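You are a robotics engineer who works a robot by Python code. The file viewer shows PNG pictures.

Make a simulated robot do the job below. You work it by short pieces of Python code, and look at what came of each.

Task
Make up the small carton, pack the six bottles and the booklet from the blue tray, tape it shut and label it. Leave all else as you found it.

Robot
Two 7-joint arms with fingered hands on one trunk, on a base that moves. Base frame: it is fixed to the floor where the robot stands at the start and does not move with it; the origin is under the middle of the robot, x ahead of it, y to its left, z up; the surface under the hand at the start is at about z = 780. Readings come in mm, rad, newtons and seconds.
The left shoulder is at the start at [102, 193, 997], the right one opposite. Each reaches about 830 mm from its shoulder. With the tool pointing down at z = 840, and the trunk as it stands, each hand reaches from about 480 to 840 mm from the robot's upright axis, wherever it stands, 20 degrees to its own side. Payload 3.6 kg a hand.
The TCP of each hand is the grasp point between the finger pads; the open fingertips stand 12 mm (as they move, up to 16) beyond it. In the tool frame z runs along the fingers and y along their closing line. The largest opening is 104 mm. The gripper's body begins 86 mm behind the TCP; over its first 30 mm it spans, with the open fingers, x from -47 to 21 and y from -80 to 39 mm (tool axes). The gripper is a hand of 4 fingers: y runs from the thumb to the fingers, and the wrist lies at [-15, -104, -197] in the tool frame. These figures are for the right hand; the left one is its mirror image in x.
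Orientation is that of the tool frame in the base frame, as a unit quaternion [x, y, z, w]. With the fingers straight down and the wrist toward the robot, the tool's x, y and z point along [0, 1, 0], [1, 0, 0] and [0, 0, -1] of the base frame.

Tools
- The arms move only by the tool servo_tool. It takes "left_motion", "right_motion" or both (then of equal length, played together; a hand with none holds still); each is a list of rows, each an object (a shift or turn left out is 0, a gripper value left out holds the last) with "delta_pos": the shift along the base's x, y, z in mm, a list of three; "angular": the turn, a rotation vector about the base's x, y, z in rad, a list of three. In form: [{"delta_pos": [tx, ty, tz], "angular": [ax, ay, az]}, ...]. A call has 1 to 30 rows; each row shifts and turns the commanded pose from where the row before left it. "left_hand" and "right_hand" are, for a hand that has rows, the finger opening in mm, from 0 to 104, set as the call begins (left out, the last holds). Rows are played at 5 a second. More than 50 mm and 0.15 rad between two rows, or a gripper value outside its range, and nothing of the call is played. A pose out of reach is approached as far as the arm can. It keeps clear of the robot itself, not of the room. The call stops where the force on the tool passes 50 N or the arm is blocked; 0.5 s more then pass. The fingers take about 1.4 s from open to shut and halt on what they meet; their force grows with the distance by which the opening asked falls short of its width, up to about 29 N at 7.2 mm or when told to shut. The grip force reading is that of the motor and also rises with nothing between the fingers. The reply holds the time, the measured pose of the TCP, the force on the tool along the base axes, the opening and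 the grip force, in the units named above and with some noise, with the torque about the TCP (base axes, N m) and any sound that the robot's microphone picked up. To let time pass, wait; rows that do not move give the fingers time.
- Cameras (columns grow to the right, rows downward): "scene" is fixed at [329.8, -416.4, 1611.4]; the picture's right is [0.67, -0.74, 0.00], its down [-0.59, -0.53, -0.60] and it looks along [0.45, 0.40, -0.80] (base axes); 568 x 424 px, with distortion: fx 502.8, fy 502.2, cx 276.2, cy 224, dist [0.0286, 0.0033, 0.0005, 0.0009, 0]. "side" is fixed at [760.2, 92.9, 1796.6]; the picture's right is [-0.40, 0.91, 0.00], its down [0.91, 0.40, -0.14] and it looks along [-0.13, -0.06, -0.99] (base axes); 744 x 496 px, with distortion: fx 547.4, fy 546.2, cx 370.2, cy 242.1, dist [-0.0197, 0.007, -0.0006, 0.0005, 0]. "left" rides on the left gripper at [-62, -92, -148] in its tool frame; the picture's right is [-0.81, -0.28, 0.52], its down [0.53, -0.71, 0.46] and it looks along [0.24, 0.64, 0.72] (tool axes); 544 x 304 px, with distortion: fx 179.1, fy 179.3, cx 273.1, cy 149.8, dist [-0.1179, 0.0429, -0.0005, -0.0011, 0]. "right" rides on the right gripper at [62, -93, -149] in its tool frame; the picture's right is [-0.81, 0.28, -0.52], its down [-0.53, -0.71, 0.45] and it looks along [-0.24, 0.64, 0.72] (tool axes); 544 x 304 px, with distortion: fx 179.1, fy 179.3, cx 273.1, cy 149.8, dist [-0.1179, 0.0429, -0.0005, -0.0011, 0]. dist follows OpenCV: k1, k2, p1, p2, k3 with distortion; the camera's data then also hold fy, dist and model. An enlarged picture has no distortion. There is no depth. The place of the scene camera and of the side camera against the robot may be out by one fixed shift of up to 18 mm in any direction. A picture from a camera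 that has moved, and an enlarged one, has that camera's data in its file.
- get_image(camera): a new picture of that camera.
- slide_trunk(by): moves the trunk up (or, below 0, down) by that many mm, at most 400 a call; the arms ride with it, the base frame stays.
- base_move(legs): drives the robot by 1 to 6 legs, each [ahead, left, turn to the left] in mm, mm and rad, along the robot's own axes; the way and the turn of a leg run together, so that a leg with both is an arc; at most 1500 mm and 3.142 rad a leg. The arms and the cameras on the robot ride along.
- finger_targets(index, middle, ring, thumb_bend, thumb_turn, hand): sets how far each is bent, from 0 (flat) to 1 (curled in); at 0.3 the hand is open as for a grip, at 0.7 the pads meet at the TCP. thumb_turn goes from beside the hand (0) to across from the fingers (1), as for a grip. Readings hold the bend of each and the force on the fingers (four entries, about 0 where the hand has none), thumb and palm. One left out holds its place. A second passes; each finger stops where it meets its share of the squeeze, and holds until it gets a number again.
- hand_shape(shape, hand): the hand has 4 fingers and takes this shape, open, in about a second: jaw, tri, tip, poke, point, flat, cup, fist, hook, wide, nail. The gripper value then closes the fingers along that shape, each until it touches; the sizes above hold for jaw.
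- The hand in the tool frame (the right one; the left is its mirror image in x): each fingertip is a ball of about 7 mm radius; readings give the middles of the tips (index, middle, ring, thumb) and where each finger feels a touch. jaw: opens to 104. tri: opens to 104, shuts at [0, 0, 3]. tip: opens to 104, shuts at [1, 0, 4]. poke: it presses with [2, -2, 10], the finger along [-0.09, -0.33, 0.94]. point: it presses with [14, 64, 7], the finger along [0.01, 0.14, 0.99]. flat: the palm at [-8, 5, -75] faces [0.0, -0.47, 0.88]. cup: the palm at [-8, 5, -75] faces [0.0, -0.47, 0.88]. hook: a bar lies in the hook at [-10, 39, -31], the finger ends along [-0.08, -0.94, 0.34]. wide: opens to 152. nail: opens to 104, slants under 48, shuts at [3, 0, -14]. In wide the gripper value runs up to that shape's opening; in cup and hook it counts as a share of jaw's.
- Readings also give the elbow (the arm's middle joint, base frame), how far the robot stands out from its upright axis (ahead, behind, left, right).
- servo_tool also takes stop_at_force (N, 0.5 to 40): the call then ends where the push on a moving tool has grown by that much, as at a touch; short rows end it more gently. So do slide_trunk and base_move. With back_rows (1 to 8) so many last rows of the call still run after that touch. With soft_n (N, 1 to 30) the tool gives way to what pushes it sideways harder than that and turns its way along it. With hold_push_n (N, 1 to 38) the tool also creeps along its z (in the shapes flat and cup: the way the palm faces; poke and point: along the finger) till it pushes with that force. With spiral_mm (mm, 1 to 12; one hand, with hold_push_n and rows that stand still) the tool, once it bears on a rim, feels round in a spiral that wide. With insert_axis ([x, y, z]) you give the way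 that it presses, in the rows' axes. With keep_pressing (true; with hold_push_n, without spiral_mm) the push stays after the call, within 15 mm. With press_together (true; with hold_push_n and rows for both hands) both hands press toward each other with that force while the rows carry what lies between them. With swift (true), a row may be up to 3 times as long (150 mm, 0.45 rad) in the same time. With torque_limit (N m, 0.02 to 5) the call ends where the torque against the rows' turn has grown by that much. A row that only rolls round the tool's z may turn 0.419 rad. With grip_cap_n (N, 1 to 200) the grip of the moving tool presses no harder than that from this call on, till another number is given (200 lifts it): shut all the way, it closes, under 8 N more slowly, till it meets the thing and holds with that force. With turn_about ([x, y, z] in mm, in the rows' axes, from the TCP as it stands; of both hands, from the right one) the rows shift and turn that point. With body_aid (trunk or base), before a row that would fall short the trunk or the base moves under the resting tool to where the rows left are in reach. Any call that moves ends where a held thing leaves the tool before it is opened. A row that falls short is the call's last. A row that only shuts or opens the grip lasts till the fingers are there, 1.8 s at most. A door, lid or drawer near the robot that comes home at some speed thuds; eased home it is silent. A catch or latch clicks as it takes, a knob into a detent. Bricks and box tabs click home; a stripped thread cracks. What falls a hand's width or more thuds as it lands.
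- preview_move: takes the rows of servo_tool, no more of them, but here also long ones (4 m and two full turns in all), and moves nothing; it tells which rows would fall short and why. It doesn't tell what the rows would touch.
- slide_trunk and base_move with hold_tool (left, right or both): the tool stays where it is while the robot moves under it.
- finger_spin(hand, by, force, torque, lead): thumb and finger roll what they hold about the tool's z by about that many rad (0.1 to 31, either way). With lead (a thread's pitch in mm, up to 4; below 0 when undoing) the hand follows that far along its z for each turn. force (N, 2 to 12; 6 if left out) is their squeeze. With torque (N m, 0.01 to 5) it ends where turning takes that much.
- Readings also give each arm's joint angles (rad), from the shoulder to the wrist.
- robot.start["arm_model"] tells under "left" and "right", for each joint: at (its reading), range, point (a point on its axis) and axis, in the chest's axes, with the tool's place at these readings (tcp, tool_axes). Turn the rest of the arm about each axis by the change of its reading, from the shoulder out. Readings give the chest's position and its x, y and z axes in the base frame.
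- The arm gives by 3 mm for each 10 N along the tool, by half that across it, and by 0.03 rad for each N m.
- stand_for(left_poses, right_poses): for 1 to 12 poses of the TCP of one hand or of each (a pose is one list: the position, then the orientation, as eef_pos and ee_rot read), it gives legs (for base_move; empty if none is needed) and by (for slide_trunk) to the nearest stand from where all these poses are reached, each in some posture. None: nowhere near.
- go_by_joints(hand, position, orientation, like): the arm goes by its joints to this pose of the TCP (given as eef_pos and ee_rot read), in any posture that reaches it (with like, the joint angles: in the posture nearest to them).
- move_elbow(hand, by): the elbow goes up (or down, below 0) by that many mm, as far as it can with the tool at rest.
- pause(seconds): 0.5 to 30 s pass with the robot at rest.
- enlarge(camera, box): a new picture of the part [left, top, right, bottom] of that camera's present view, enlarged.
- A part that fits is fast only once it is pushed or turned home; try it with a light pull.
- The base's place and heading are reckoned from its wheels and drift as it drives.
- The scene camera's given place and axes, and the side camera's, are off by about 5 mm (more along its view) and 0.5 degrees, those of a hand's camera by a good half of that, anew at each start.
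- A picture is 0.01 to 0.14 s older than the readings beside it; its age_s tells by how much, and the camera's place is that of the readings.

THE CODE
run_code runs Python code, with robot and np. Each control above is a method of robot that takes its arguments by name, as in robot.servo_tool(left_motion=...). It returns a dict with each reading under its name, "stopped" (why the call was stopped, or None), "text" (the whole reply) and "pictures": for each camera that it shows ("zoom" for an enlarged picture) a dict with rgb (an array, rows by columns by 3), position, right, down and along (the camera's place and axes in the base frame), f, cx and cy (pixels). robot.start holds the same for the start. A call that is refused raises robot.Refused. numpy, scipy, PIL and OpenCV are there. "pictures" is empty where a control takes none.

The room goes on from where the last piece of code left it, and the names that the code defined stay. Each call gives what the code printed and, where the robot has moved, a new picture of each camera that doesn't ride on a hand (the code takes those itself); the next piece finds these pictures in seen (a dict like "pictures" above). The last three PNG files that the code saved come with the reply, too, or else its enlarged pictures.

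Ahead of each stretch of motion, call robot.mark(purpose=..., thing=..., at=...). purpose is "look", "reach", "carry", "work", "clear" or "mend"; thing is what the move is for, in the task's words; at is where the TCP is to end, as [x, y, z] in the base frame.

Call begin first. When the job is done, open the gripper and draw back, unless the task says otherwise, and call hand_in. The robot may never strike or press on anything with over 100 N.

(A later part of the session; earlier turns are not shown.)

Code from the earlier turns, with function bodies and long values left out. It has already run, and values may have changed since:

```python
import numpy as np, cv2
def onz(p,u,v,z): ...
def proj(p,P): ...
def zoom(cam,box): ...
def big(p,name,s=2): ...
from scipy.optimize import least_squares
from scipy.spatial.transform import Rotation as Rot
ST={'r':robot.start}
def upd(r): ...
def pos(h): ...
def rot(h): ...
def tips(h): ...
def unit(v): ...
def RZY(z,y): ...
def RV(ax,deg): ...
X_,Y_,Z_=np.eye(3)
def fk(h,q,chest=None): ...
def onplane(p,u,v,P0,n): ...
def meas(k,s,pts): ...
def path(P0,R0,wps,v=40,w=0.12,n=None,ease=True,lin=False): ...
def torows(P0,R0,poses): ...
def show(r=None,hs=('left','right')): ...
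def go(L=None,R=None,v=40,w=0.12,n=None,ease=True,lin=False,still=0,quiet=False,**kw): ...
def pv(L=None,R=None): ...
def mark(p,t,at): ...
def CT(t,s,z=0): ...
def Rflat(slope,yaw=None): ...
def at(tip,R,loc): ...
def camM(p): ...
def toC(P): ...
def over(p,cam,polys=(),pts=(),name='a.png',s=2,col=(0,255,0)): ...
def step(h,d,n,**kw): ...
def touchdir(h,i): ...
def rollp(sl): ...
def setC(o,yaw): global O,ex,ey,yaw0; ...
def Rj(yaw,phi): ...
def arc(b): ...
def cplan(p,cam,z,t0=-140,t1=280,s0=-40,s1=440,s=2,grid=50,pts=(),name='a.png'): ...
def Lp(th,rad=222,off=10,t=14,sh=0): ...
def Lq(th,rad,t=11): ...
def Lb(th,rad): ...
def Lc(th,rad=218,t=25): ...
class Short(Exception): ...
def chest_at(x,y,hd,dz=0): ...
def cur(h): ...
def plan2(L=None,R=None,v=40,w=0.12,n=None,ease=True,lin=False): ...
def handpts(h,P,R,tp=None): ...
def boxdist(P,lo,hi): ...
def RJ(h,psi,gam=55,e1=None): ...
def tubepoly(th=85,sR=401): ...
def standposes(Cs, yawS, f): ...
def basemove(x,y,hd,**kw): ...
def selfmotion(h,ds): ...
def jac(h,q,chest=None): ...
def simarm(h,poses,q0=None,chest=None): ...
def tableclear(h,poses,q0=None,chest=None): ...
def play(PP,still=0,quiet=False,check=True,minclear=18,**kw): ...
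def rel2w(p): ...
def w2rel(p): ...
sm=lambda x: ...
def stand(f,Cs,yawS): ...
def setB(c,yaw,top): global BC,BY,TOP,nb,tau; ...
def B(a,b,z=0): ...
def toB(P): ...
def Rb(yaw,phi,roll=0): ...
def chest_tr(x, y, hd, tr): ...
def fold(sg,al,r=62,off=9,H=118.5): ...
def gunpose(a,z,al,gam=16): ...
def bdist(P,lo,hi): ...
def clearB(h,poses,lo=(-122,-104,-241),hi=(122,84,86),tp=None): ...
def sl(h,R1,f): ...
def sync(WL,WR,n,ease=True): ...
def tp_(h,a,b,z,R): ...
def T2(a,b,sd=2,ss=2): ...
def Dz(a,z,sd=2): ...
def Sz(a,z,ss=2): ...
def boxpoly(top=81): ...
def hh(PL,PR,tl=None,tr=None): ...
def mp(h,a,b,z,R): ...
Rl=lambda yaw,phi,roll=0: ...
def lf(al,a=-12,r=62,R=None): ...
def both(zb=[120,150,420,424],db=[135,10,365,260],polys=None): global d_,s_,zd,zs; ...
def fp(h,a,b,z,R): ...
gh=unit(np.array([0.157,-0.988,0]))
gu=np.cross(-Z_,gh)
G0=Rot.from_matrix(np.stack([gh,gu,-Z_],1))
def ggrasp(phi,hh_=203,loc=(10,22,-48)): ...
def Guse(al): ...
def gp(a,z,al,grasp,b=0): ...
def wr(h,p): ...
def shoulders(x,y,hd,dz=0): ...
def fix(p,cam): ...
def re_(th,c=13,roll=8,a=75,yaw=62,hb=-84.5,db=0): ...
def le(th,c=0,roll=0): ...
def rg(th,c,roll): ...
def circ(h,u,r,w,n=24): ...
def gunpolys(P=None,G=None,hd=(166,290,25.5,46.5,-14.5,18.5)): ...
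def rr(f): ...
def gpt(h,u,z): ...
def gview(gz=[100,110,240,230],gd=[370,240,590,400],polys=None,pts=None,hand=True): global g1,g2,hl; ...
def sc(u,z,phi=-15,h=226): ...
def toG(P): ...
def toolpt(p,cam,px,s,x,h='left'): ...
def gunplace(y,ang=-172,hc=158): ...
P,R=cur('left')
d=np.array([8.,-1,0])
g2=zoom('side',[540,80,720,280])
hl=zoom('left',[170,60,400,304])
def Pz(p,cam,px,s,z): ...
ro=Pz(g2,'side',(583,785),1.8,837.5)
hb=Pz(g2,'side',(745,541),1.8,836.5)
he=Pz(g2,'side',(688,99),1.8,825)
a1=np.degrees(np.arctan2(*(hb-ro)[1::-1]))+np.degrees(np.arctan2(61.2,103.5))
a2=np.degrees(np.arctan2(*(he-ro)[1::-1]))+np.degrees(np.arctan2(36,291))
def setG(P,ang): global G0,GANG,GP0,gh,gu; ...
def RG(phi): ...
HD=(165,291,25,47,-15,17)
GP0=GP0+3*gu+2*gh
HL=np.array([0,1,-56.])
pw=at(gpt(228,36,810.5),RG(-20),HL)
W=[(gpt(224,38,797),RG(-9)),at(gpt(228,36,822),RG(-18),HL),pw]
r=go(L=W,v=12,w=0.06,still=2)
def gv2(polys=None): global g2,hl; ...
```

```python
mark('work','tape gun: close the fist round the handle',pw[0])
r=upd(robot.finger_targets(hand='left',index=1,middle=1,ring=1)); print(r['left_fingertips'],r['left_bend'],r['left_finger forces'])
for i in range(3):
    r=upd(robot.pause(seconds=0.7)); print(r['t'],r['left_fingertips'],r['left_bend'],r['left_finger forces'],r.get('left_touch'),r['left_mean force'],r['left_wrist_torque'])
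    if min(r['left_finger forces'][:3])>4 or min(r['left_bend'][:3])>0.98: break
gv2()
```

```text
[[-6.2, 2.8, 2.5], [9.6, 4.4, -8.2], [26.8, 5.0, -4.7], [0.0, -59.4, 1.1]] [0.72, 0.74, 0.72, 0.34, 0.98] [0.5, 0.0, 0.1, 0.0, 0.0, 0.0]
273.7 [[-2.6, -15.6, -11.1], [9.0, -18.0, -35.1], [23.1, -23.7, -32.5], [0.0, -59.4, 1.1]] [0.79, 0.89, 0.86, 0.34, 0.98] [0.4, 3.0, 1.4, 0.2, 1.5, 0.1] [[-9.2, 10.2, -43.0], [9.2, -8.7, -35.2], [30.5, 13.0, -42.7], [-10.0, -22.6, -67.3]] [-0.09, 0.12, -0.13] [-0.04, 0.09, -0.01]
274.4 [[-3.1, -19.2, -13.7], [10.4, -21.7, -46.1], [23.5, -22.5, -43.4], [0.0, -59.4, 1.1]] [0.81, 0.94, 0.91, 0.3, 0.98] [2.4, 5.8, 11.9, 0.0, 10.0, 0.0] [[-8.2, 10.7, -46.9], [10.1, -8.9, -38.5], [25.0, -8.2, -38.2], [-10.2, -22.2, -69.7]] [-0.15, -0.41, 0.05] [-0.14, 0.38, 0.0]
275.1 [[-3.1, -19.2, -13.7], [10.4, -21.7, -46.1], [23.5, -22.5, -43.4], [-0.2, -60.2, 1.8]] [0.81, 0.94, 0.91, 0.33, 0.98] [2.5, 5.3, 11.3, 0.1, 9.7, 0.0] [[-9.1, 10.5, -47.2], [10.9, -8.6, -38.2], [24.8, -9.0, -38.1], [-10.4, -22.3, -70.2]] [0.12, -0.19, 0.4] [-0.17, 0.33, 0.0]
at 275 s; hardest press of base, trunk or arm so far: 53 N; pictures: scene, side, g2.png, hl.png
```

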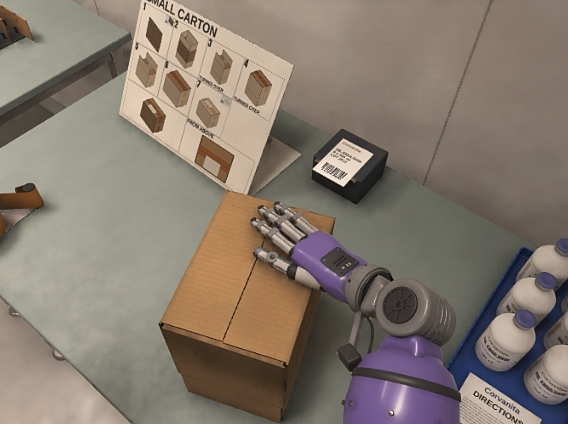

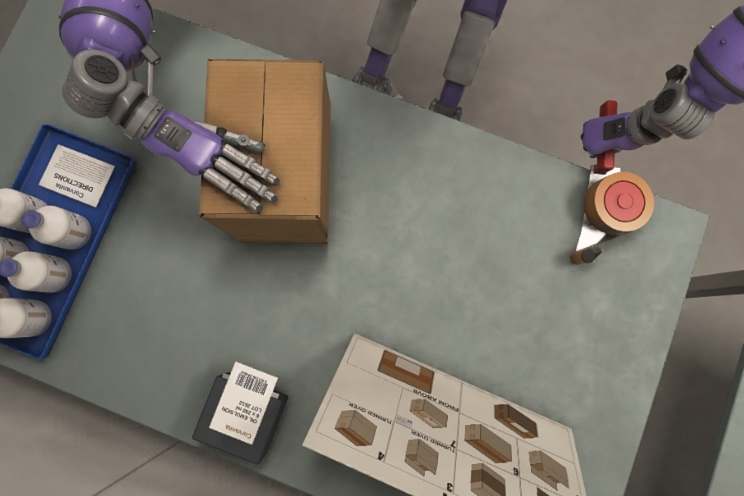

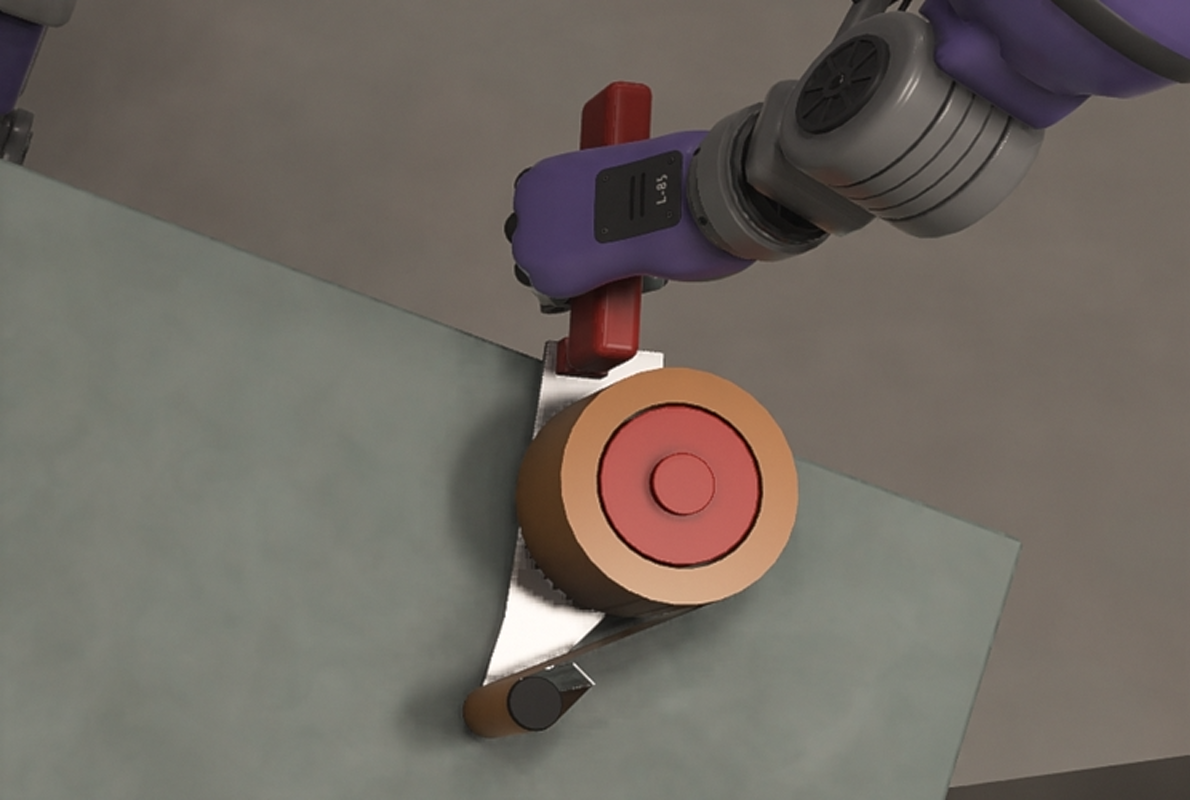

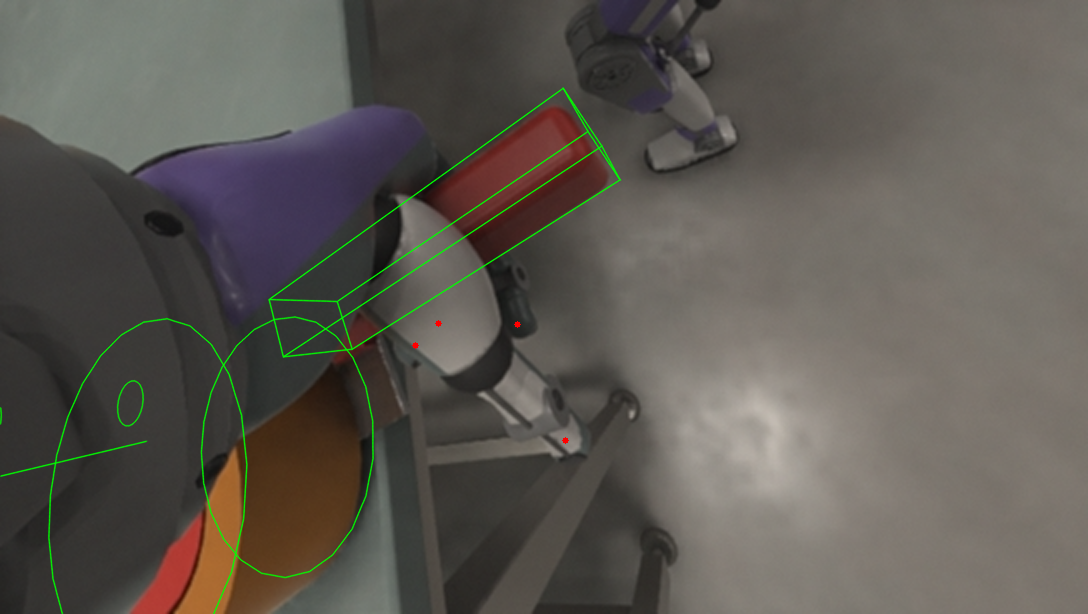

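```python
def fst(r): print(r['t'],r['left_fingertips'],r['left_bend'],r['left_finger forces'],r['left_grasp_force'],r.get('left_touch'),r.get('left_mean force'),r['left_wrist_torque'])
r=upd(robot.finger_targets(hand='left',index=1,middle=1,ring=1)); fst(r)
gv2()
```

```text
277.2 [[-5.3, -6.1, -9.9], [8.8, -9.5, -45.2], [23.1, -14.1, -46.6], [-0.9, -57.7, 2.4]] [0.78, 0.93, 0.91, 0.34, 0.98] [0.2, 3.2, 5.9, 0.0, 0.0, 0.6] 5.2 [None, [9.5, -0.8, -40.5], [25.7, -2.8, -39.8], None] [0.62, 0.01, -0.17] [0.01, 0.09, 0.01]
at 277 s; hardest press of base, trunk or arm so far: 53 N; pictures: scene, side, g2.png, hl.png
```

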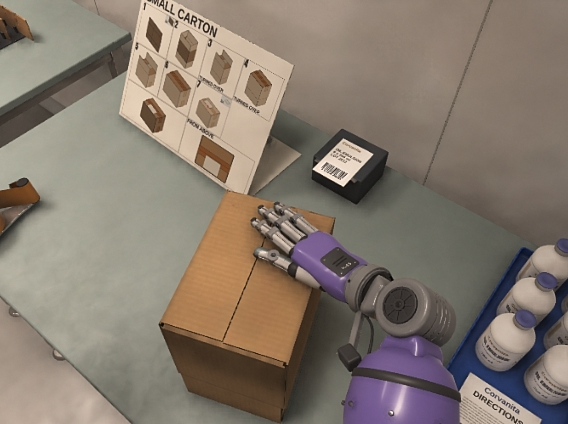

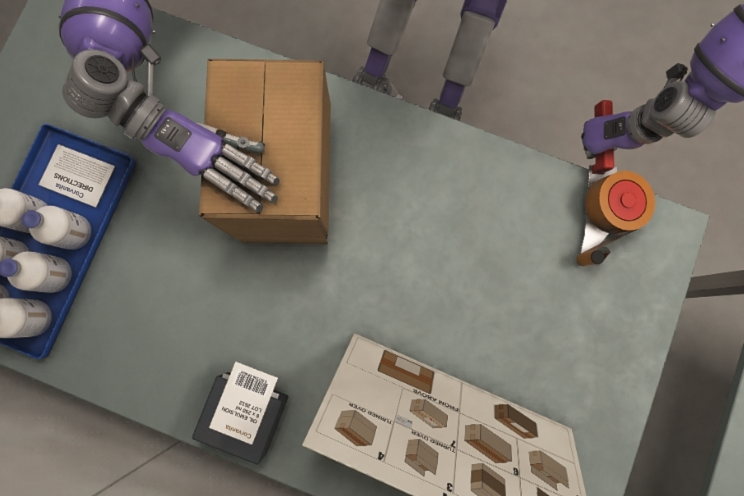

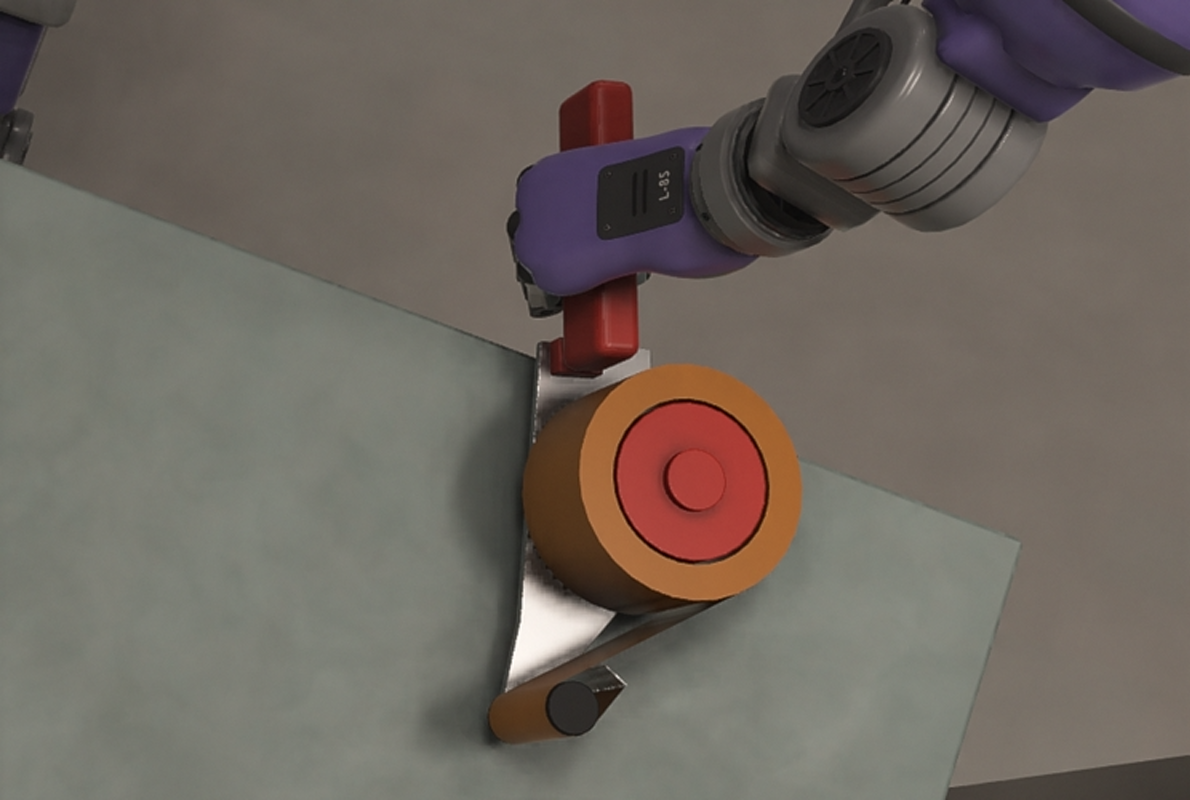

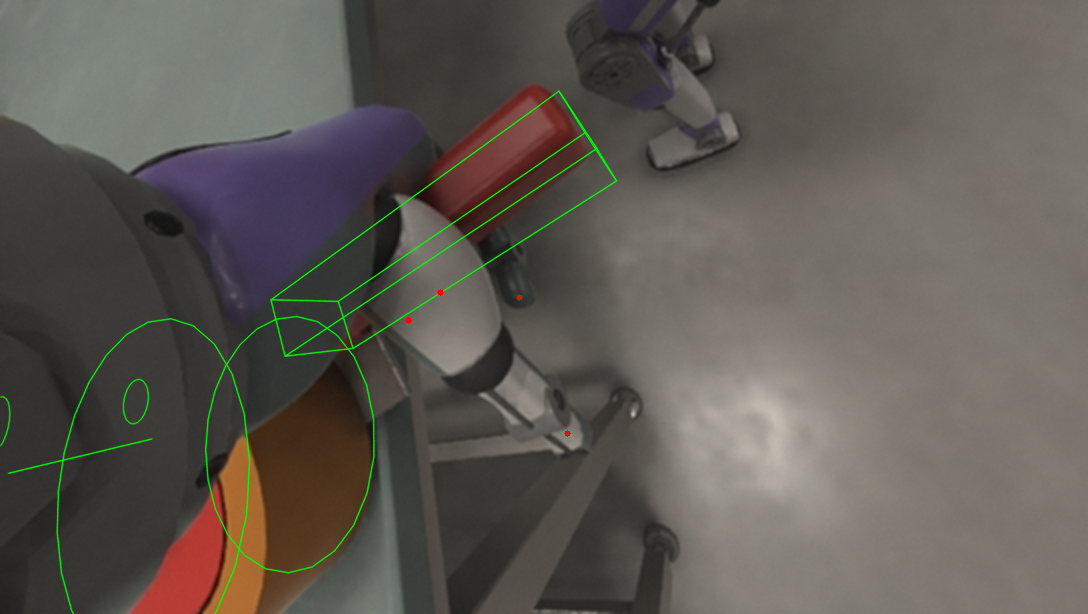

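```python
for i in range(2):
    r=upd(robot.pause(seconds=0.7)); fst(r)
gv2()
```

```text
277.9 [[-5.3, -6.1, -9.9], [8.8, -9.5, -45.2], [23.1, -14.1, -46.6], [-1.0, -59.2, 1.9]] [0.78, 0.93, 0.91, 0.34, 0.98] [0.3, 3.3, 6.0, 0.1, 0.0, 0.7] 5.1 [None, [10.1, -1.2, -41.1], [26.4, -2.1, -40.0], None] [0.97, 0.3, -0.07] [-0.03, 0.12, -0.03]
278.6 [[-5.3, -6.1, -9.9], [8.8, -9.5, -45.2], [23.1, -14.1, -46.6], [-1.0, -59.2, 1.9]] [0.78, 0.93, 0.91, 0.34, 0.98] [0.2, 3.3, 6.0, 0.0, 0.0, 0.7] 4.5 [None, [9.1, -0.9, -40.9], [26.2, -2.8, -40.5], None] [0.9, 0.48, -0.18] [-0.02, 0.08, -0.01]
at 279 s; hardest press of base, trunk or arm so far: 53 N; pictures: scene, side, g2.png, hl.png
```

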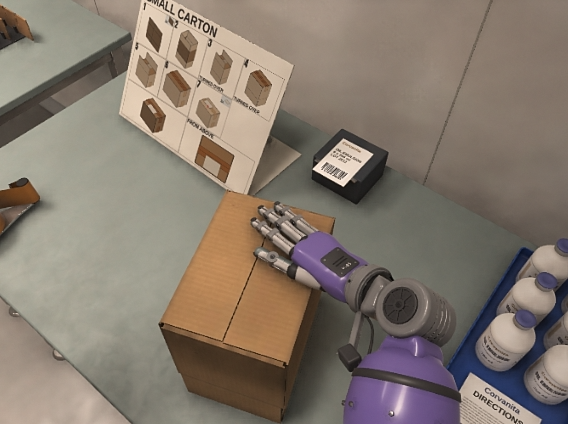

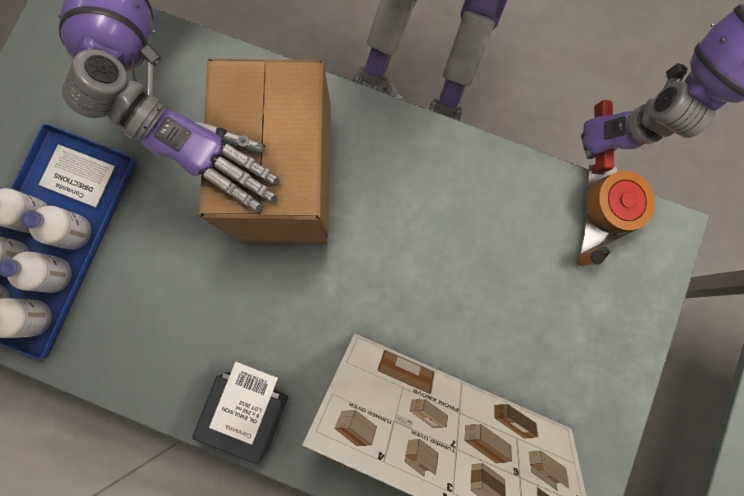

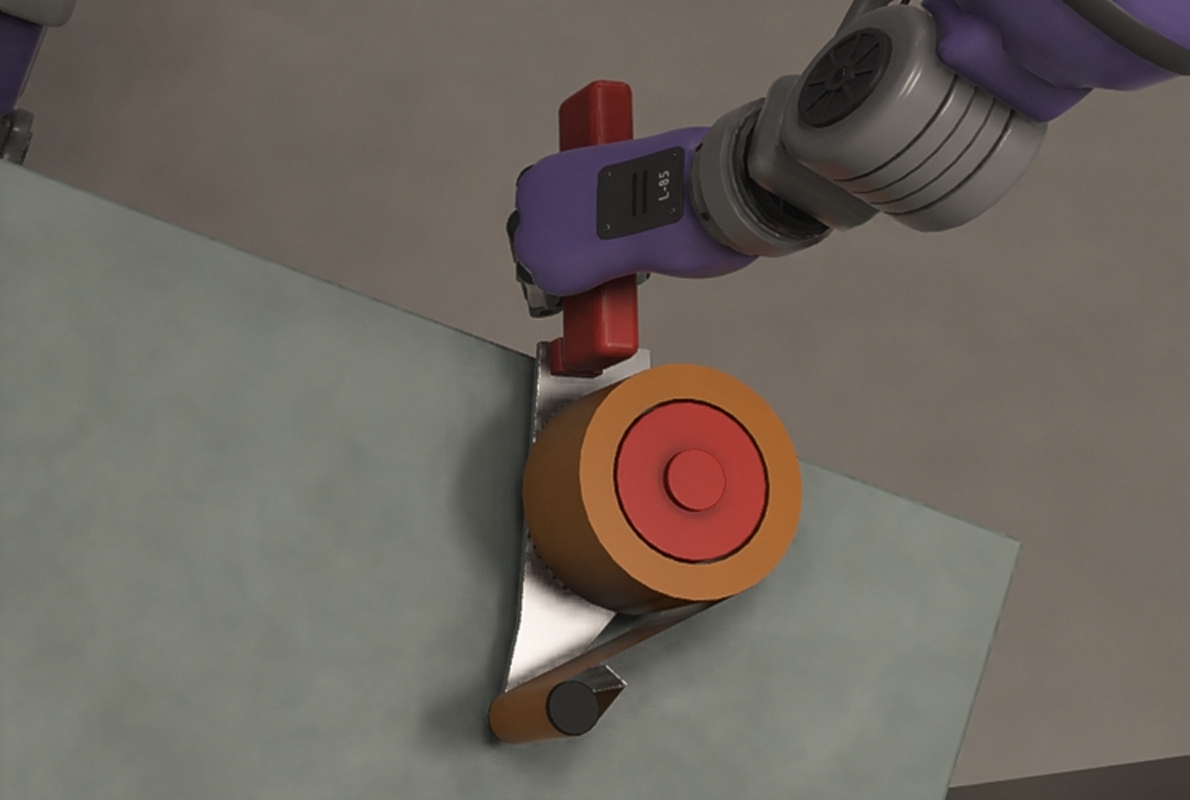

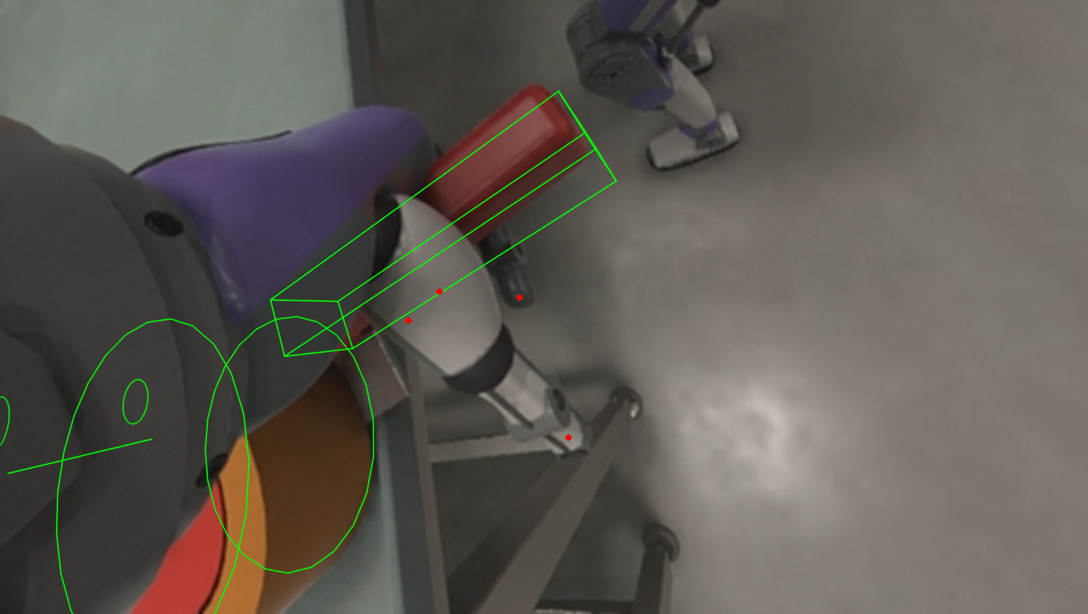

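```python
r=upd(robot.finger_targets(hand='left',index=1,thumb_bend=0.8)); fst(r)
r=upd(robot.pause(seconds=0.8)); fst(r)
gv2()
```

```text
279.9 [[-5.4, -11.9, -20.1], [9.6, -8.9, -45.9], [23.2, -11.1, -49.2], [-3.7, -13.2, 2.9]] [0.82, 0.93, 0.92, 0.38, 1.0] [7.1, 6.7, 8.6, 0.0, 9.3, 8.3] 19.8 [[-9.4, 19.8, -51.8], [9.5, -1.1, -42.7], [29.4, 18.9, -50.8], [-8.1, -14.9, -72.8]] [-0.4, 1.01, -0.07] [0.02, 0.03, 0.1]
280.7 [[-5.4, -11.9, -20.1], [9.6, -8.9, -45.9], [23.2, -11.1, -49.2], [-3.7, -13.2, 2.9]] [0.82, 0.93, 0.92, 0.39, 1.0] [6.6, 6.6, 8.6, 0.1, 8.2, 7.5] 18.3 [[-9.9, 20.4, -52.2], [8.9, -1.0, -43.4], [29.6, 19.5, -51.1], [-8.0, -14.9, -73.3]] [-0.51, 0.53, 0.33] [0.01, 0.06, 0.1]
at 281 s; hardest press of base, trunk or arm so far: 53 N; pictures: scene, side, g2.png, hl.png
```

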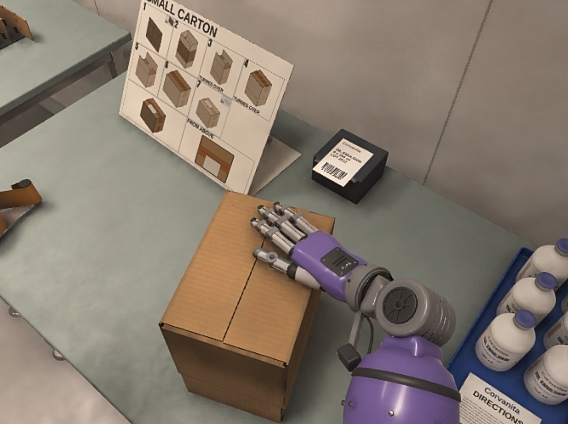

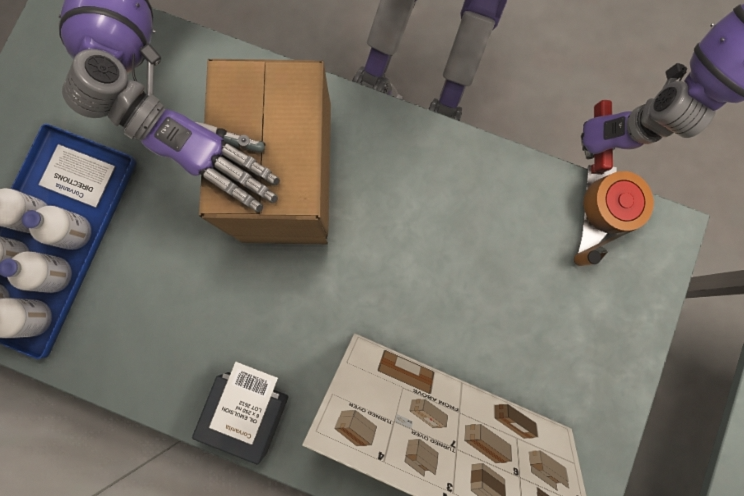

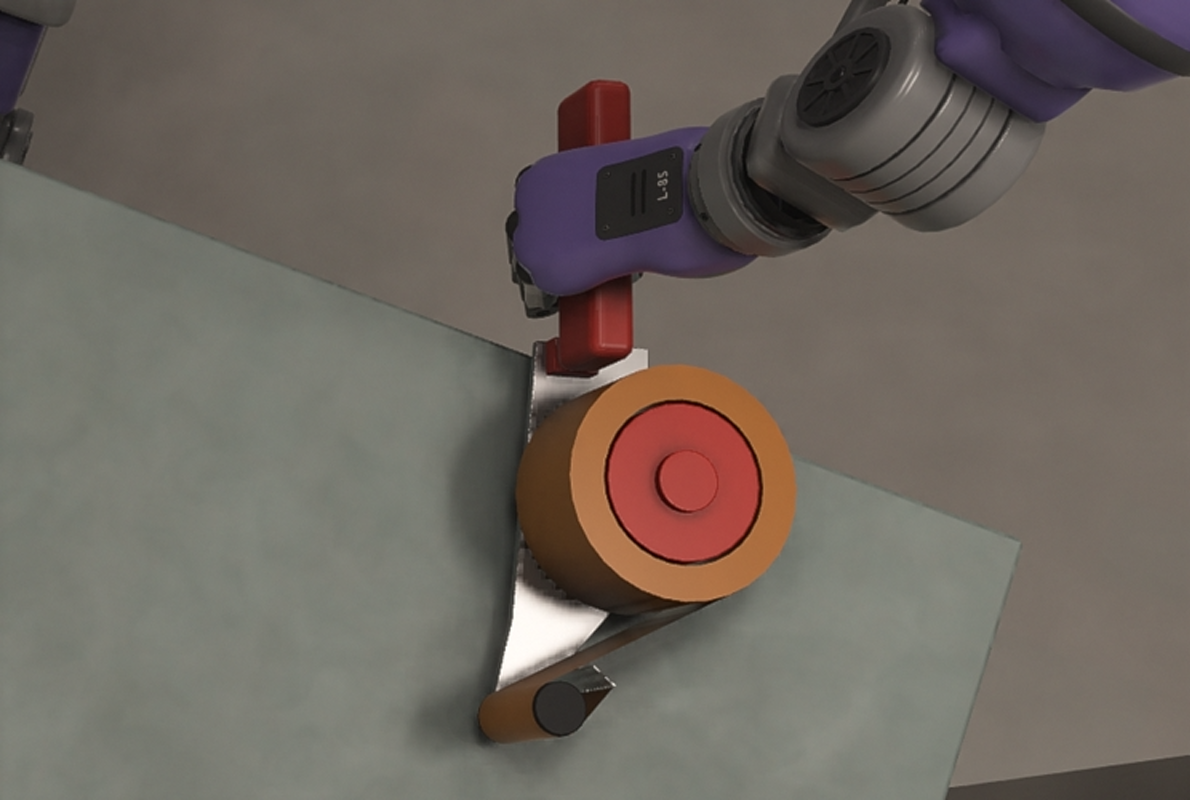

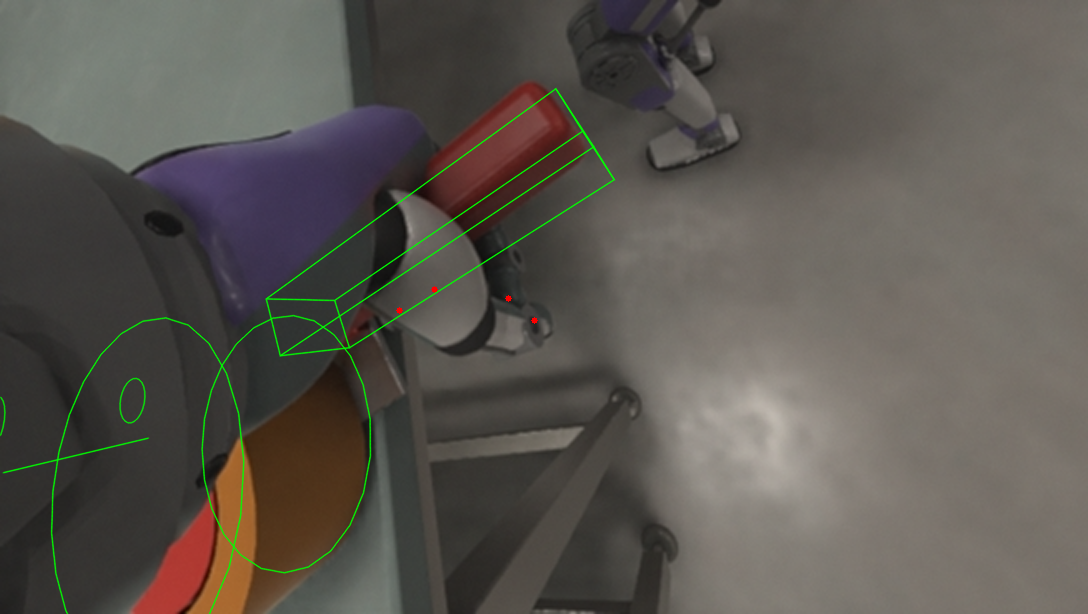

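```python
P,R=cur('left')
mark('carry','tape gun to the near end of the carton',B(-135,40,150))
r=play({'left':[(P+z*Z_+dx*X_,R) for z,dx in[(3,0),(10,0),(20,0),(32,1),(42,3),(47,5)]]},still=3); fst(r)
gv2()
g1=zoom('scene',[0,130,90,260]); big(g1,'g1.png',1.6)
```

```text
t 283.0 stopped: None
l pos [274.5 365.1 809.1] F [-1.2  0.9 -3.4] T [-0.16, 0.42, -0.01] gap 8.5 grip 18.9 ff [5.3, 5.0, 12.6, 0.1, 7.7, 6.7]
   left_mean force [-0.17, -0.01, -4.15]
   left_touch [[-10.3, 19.6, -52.4], [9.8, 0.1, -43.0], [29.3, 20.3, -49.9], [-8.1, -15.1, -72.7]]
   right_mean force [-0.19, -1.37, 14.35]
   right_touch [[13.0, 93.1, -21.4], [-11.0, 103.8, -16.7], [-33.1, 94.2, -20.2], [25.4, 23.7, -63.4]]
   left off by [-2.6 -2.   2.1] 0.3 deg
283.0 [[-4.5, -11.1, -20.3], [8.8, -6.7, -44.8], [24.4, -11.6, -49.2], [-3.0, -12.2, 2.7]] [0.82, 0.92, 0.92, 0.4, 1.0] [5.3, 5.0, 12.6, 0.1, 7.7, 6.7] 18.9 [[-10.3, 19.6, -52.4], [9.8, 0.1, -43.0], [29.3, 20.3, -49.9], [-8.1, -15.1, -72.7]] [-0.17, -0.01, -4.15] [-0.16, 0.42, -0.01]
at 283 s; hardest press of base, trunk or arm so far: 53 N; pictures: scene, side, g2.png, hl.png, g1.png
```

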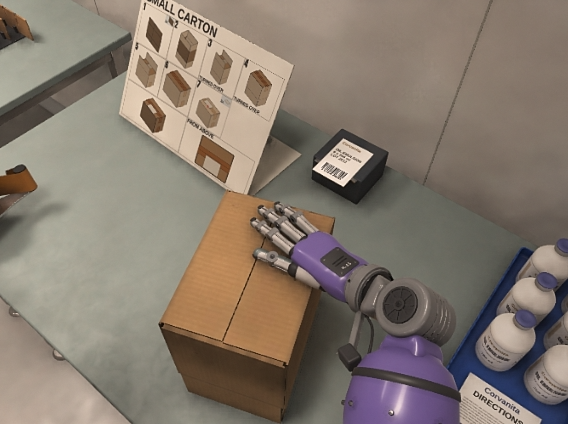

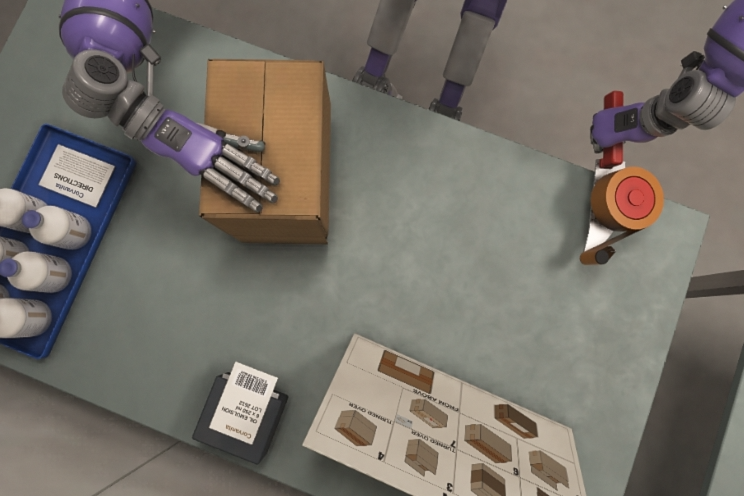

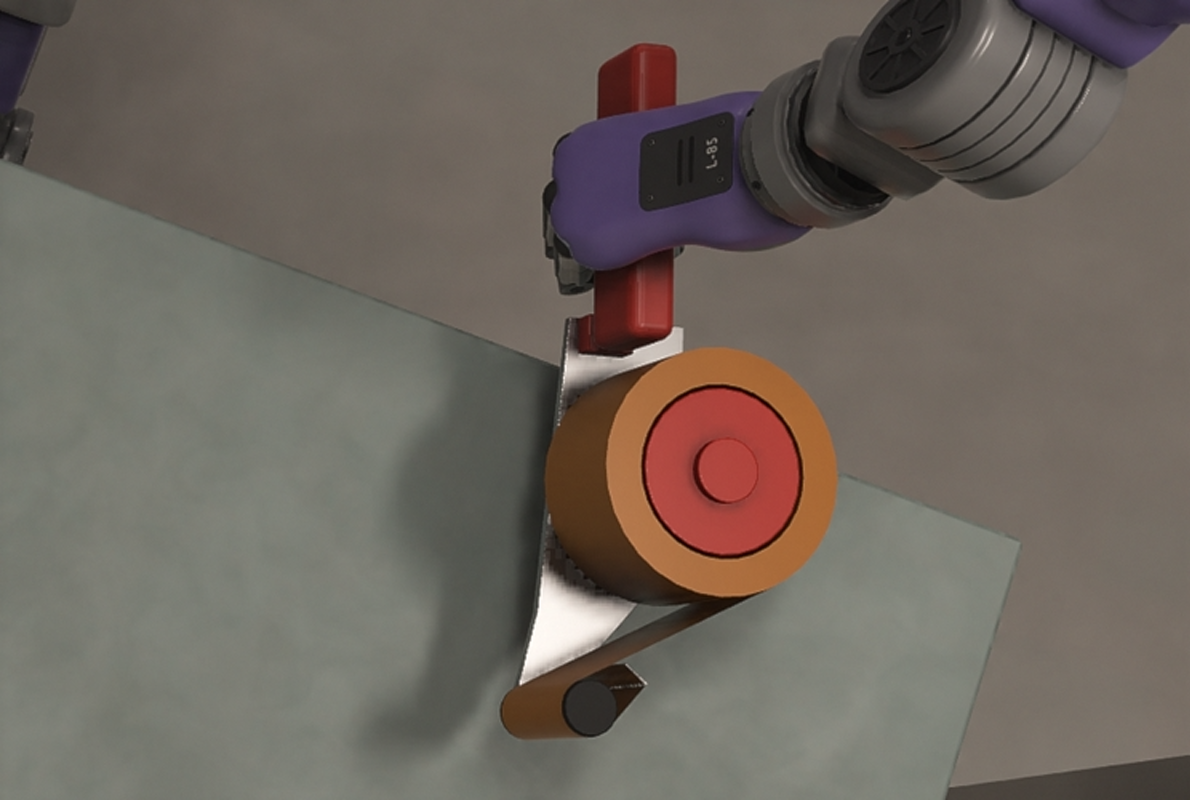

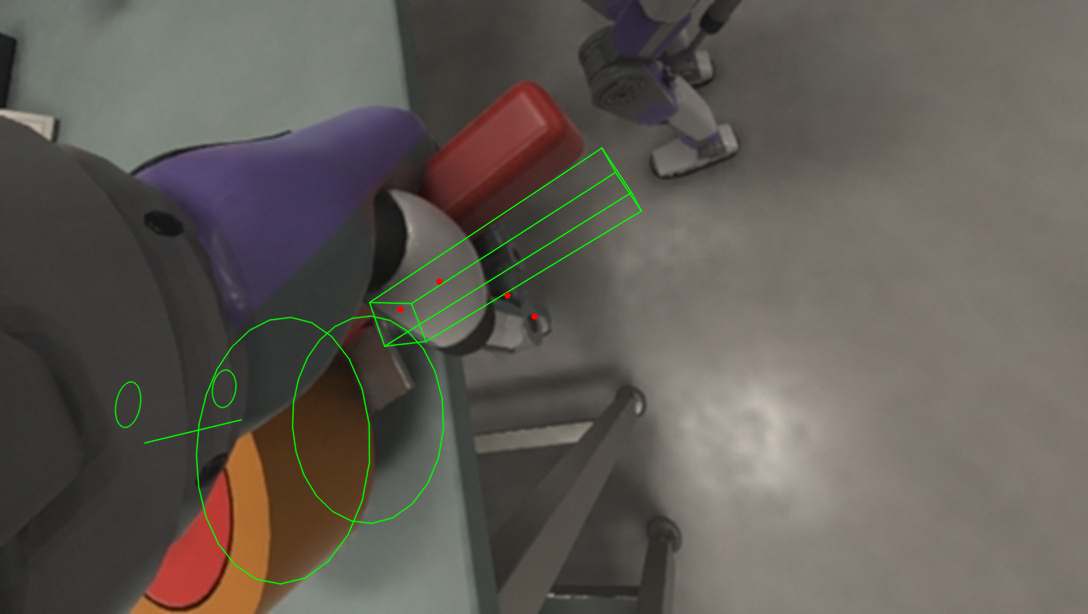

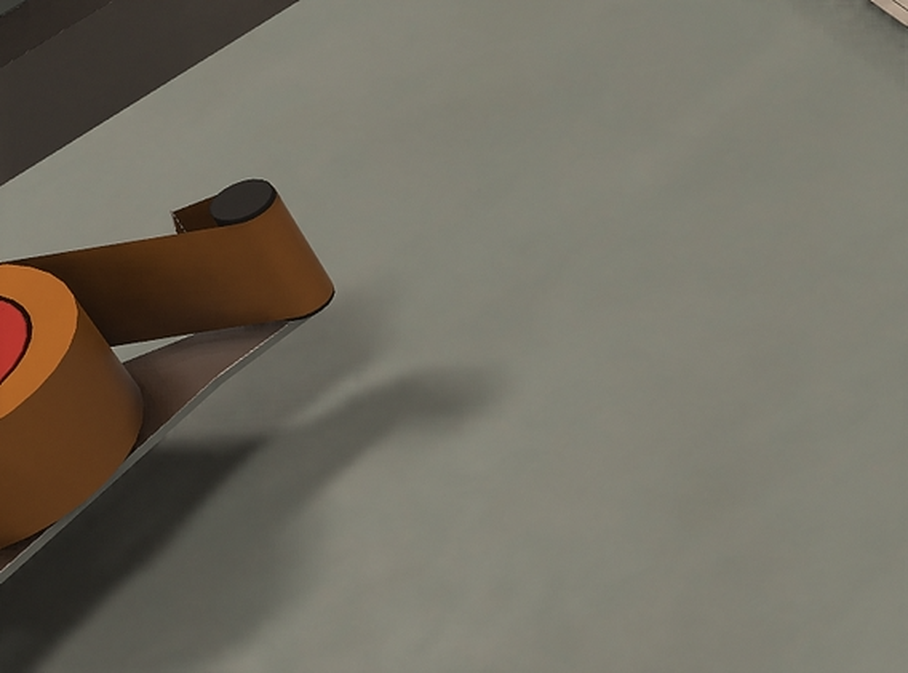

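```python
def fitgun(obs,P0,R0):
    def f(x):
        R=Rot.from_rotvec(x[3:])*R0; P=P0+x[:3]; e=[]
        for p,cam,s,px,loc in obs:
            q=fix(p,cam); X=P+R.apply(np.array(loc,float)); u=proj(q,X)[0]
            e+=list((u-((np.array(px)+.5)/s-.5))*((X-q['position'])@q['along'])/q['f'])
        return np.array(e)
    s=least_squares(f,np.zeros(6)); print('res mm',np.round(s.fun,1))
    return P0+s.x[:3],Rot.from_rotvec(s.x[3:])*R0
obs=[(g2,'side',1.6,(589,707),(0,0,-26)),(g1,'scene',1.6,(243,202),(0,0,-26)),(g2,'side',1.6,(722,471),(103.5,61.2,-25)),(g2,'side',1.6,(653,47),(291,36,-15)),
     (g2,'side',1.6,(526,712),(0,0,26)),(g1,'scene',1.6,(303,296),(0,0,26)),(g2,'side',1.6,(645,685),(10.6,25.6,-26)),(g1,'scene',1.6,(173,212),(10.6,25.6,-26)),(g2,'side',1.6,(567,319),(178,20,28))]
Pg,Gg=fitgun(obs,GP0+45*Z_,G0)
def setgrasp(Pg,Gg):
    global GT,GR
    GT=rot('left').inv().apply(Pg-pos('left')); GR=rot('left').inv()*Gg; print('roller in tool',GT.round(1),'axes',GR.as_matrix().T.round(3).tolist())
setgrasp(Pg+3*gu+2*gh,Gg)
def gp(a,z,al,b=0):
    R=Guse(al)*GR.inv(); return (B(a,b,z)-R.apply(GT),R)
def gunnow(pose=None):
    P,R=pose or (pos('left'),rot('left')); return P+R.apply(GT),R*GR
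over(g2,'side',gunpolys(Pg,Gg,HD),name='g2.png',s=1.6)
sh=fk('left',np.array(ST['r']['left_joint angles']))[2][1]
seq=[(-150,-45,74),(-132,-45,74),(-132,15,72),(-60,17,66),(0,17,60),(70,17,50),(132,15,38),(132,-50,36),(134,-50,58)]
for s in seq:
    p=gp(*s); w=wr('left',p); print(s,p[0].round(),w.round(),round(np.linalg.norm(w-sh)))
```

```text
res mm [ 1.1 -1.1  1.5 -0.1  1.2 -1.1 -0.2 -0.4  0.8  0.2  2.6  1.7  1.7 -1.3  1.  -1.  -0.1  0.8]
roller in tool [231.8  26.9 -61.6] axes [[-0.998, 0.035, -0.052], [-0.054, -0.891, 0.45], [-0.031, 0.452, 0.891]]
(-150, -45, 74) [ 469. -264. 1212.] [ 375.  -61. 1205.] 279
(-132, -45, 74) [ 485. -257. 1212.] [ 391.  -54. 1205.] 285
(-132, 15, 72) [ 493. -253. 1272.] [ 399.  -51. 1265.] 306
(-60, 17, 66) [ 581. -215. 1272.] [ 487.  -13. 1265.] 352
(0, 17, 60) [ 659. -181. 1267.] [ 563.   21. 1261.] 406
(70, 17, 50) [ 759. -138. 1253.] [ 663.   64. 1249.] 486
(132, 15, 38) [ 855.  -96. 1227.] [ 758.  105. 1224.] 571
(132, -50, 36) [ 861.  -93. 1157.] [ 764.  108. 1154.] 571
(134, -50, 58) [ 789. -125. 1198.] [ 693.   77. 1192.] 506
at 283 s; hardest press of base, trunk or arm so far: 53 N; pictures: g2.png
```

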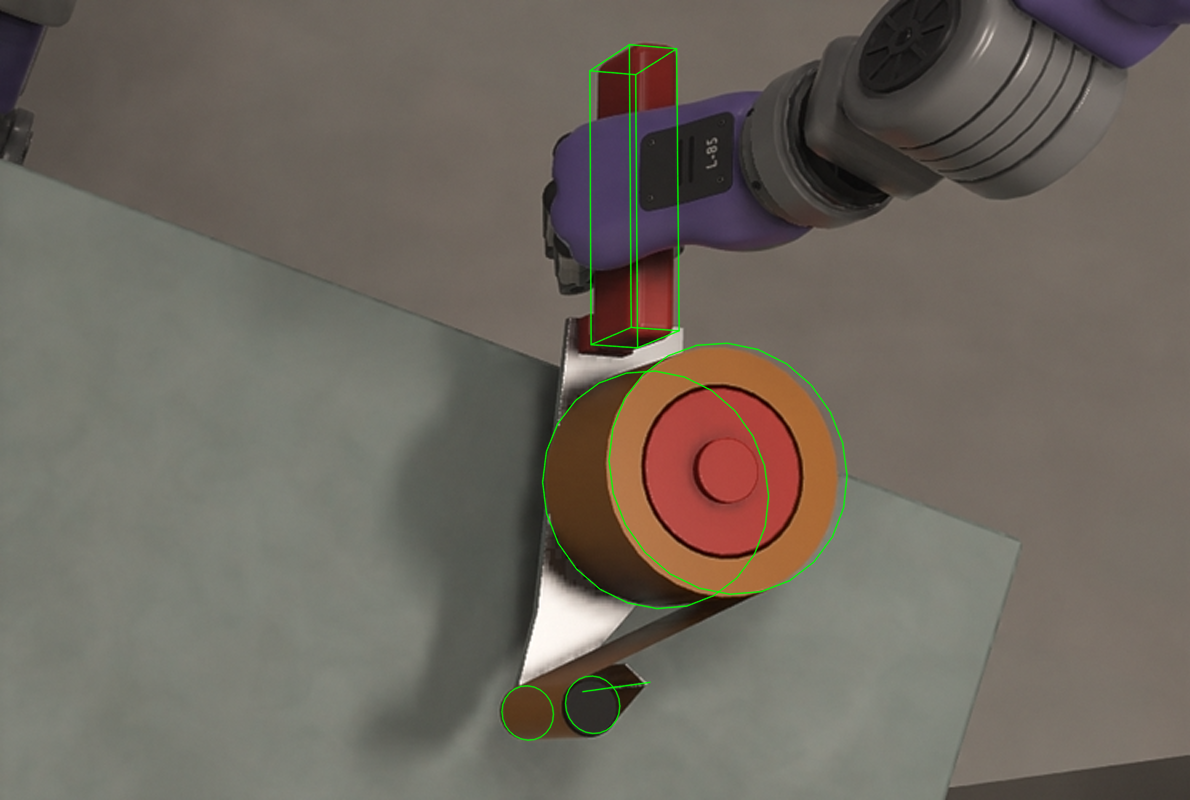

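```python
def gunpts(pose):
    P,G=gunnow(pose); L=[]
    for w in(-27,30):
        L+=circ(0,0,12,w,8)+circ(103.5,61.2,54,w,12)+[(10.6,25.6,w),(44,5,w),(78,9,w),(178,20,w)]
    return P+G.apply(np.array(L,float))
def gclear(poses,lo=(-121,-85,-241),hi=(121,85,6)):
    return [(round(min(bdist(p,lo,hi) for p in gunpts(x))),round(gunpts(x)[:,2].min()-780)) for x in poses]
P,R=cur('left'); end=gp(-158,-45,80)
def mid(f,Pm): return (np.array(Pm,float),sl('left',end[1],f))
W=[mid(0.12,(300,350,900)),mid(0.45,(385,210,1070)),mid(0.8,(430,-20,1195)),gp(-168,-38,82,b=70),end]
p=path(P,R,W,45,0.13); print(len(p),gclear(p))
stroke=path(*end,[gp(*s) for s in [(-132,-45,78)]+seq[2:]],25,0.1,lin=True)
m,o=tableclear('left',p+stroke); print(m)
for i in list(range(0,len(o),4))+[len(o)-1]: q,pts,e=o[i]; print(i,q.round(2),pts[3].round(),pts[5].round(),round(e,1))
allp=p+stroke; idx=np.unique(np.round(np.linspace(0,len(allp)-1,30)).astype(int))
print(robot.preview_move(left_motion=torows(*cur('left'),[allp[i] for i in idx]))['text'][:600])
```

```text
21 [(447, 53), (453, 81), (455, 106), (442, 124), (419, 137), (392, 148), (363, 156), (336, 162), (310, 169), (283, 176), (256, 183), (224, 189), (189, 193), (151, 193), (112, 193), (72, 193), (32, 193), (7, 193), (39, 191), (32, 187), (25, 184)]
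215.15489921743665
0 [ 1.5  2.2 -1.7  2.3  1.8 -0.8 -1.3] [  65.  415. 1232.] [ 290.  408. 1050.] 0.0
4 [ 1.5  2.1 -1.2  2.2  2.4 -1.3 -0.9] [  81.  422. 1233.] [ 363.  423. 1168.] 0.0
8 [ 1.5  1.9 -0.8  2.2  2.8 -1.1 -0.3] [ 128.  441. 1216.] [ 407.  364. 1221.] 0.0
12 [ 1.2  1.6 -0.2  2.5  2.4 -0.7  0.8] [ 223.  454. 1156.] [ 401.  243. 1244.] 0.1
16 [ 1.8  0.5 -0.7  2.5  1.2 -1.1  2.2] [ 469.  284. 1092.] [ 398.   64. 1267.] 36.6
20 [ 1.9  0.1 -1.2  2.4  0.3 -1.4  2.8] [ 501.  140. 1085.] [ 345.  -74. 1203.] 0.0
24 [ 1.9  0.2 -1.   2.3  0.5 -1.2  2.8] [ 504.  173. 1108.] [ 394.  -52. 1254.] 0.0
28 [ 1.9  0.3 -0.9  2.1  0.8 -1.   2.7] [ 494.  220. 1099.] [ 477.  -16. 1265.] 0.0
32 [ 1.9  0.4 -0.9  1.9  1.  -0.8  2.4] [ 485.  247. 1098.] [ 566.   22. 1261.] 0.0
36 [ 1.9  0.4 -0.9  1.5  1.4 -0.7  2.1] [ 487.  243. 1101.] [ 655.   61. 1250.] 0.0
40 [ 1.9  0.3 -0.8  1.   1.8 -0.8  1.7] [ 499.  203. 1110.] [ 742.   99. 1228.] 0.0
44 [ 1.8  0.2 -0.7  0.9  1.8 -0.8  1.5] [ 494.  198. 1075.] [ 755.  104. 1159.] 0.0
48 [ 1.8  0.4 -0.8  1.4  1.6 -0.7  1.7] [ 484.  235. 1070.] [ 693.   77. 1193.] 0.0
48 [ 1.8  0.4 -0.8  1.4  1.6 -0.7  1.7] [ 484.  235. 1070.] [ 693.   77. 1193.] 0.0
left hand would fall short: row 9, 10, 11, 12, 13, 14, 15, 16 (row 9: joint 4 at its end (1 is at the shoulder); short by 28.0 mm and 0.087 rad; another posture of the arm reaches the last pose; with body_aid the robot looks for a place from which the rows are in reach)
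left fingertips at the last pose, as now bent (base frame): [[781.0, -104.0, 1203.0], [779.0, -82.0, 1184.0], [769.0, -80.0, 1172.0], [779.0, -127.0, 1206.0]]
at 283 s; hardest press of base, trunk or arm so far: 53 N; pictures: scene, side
```

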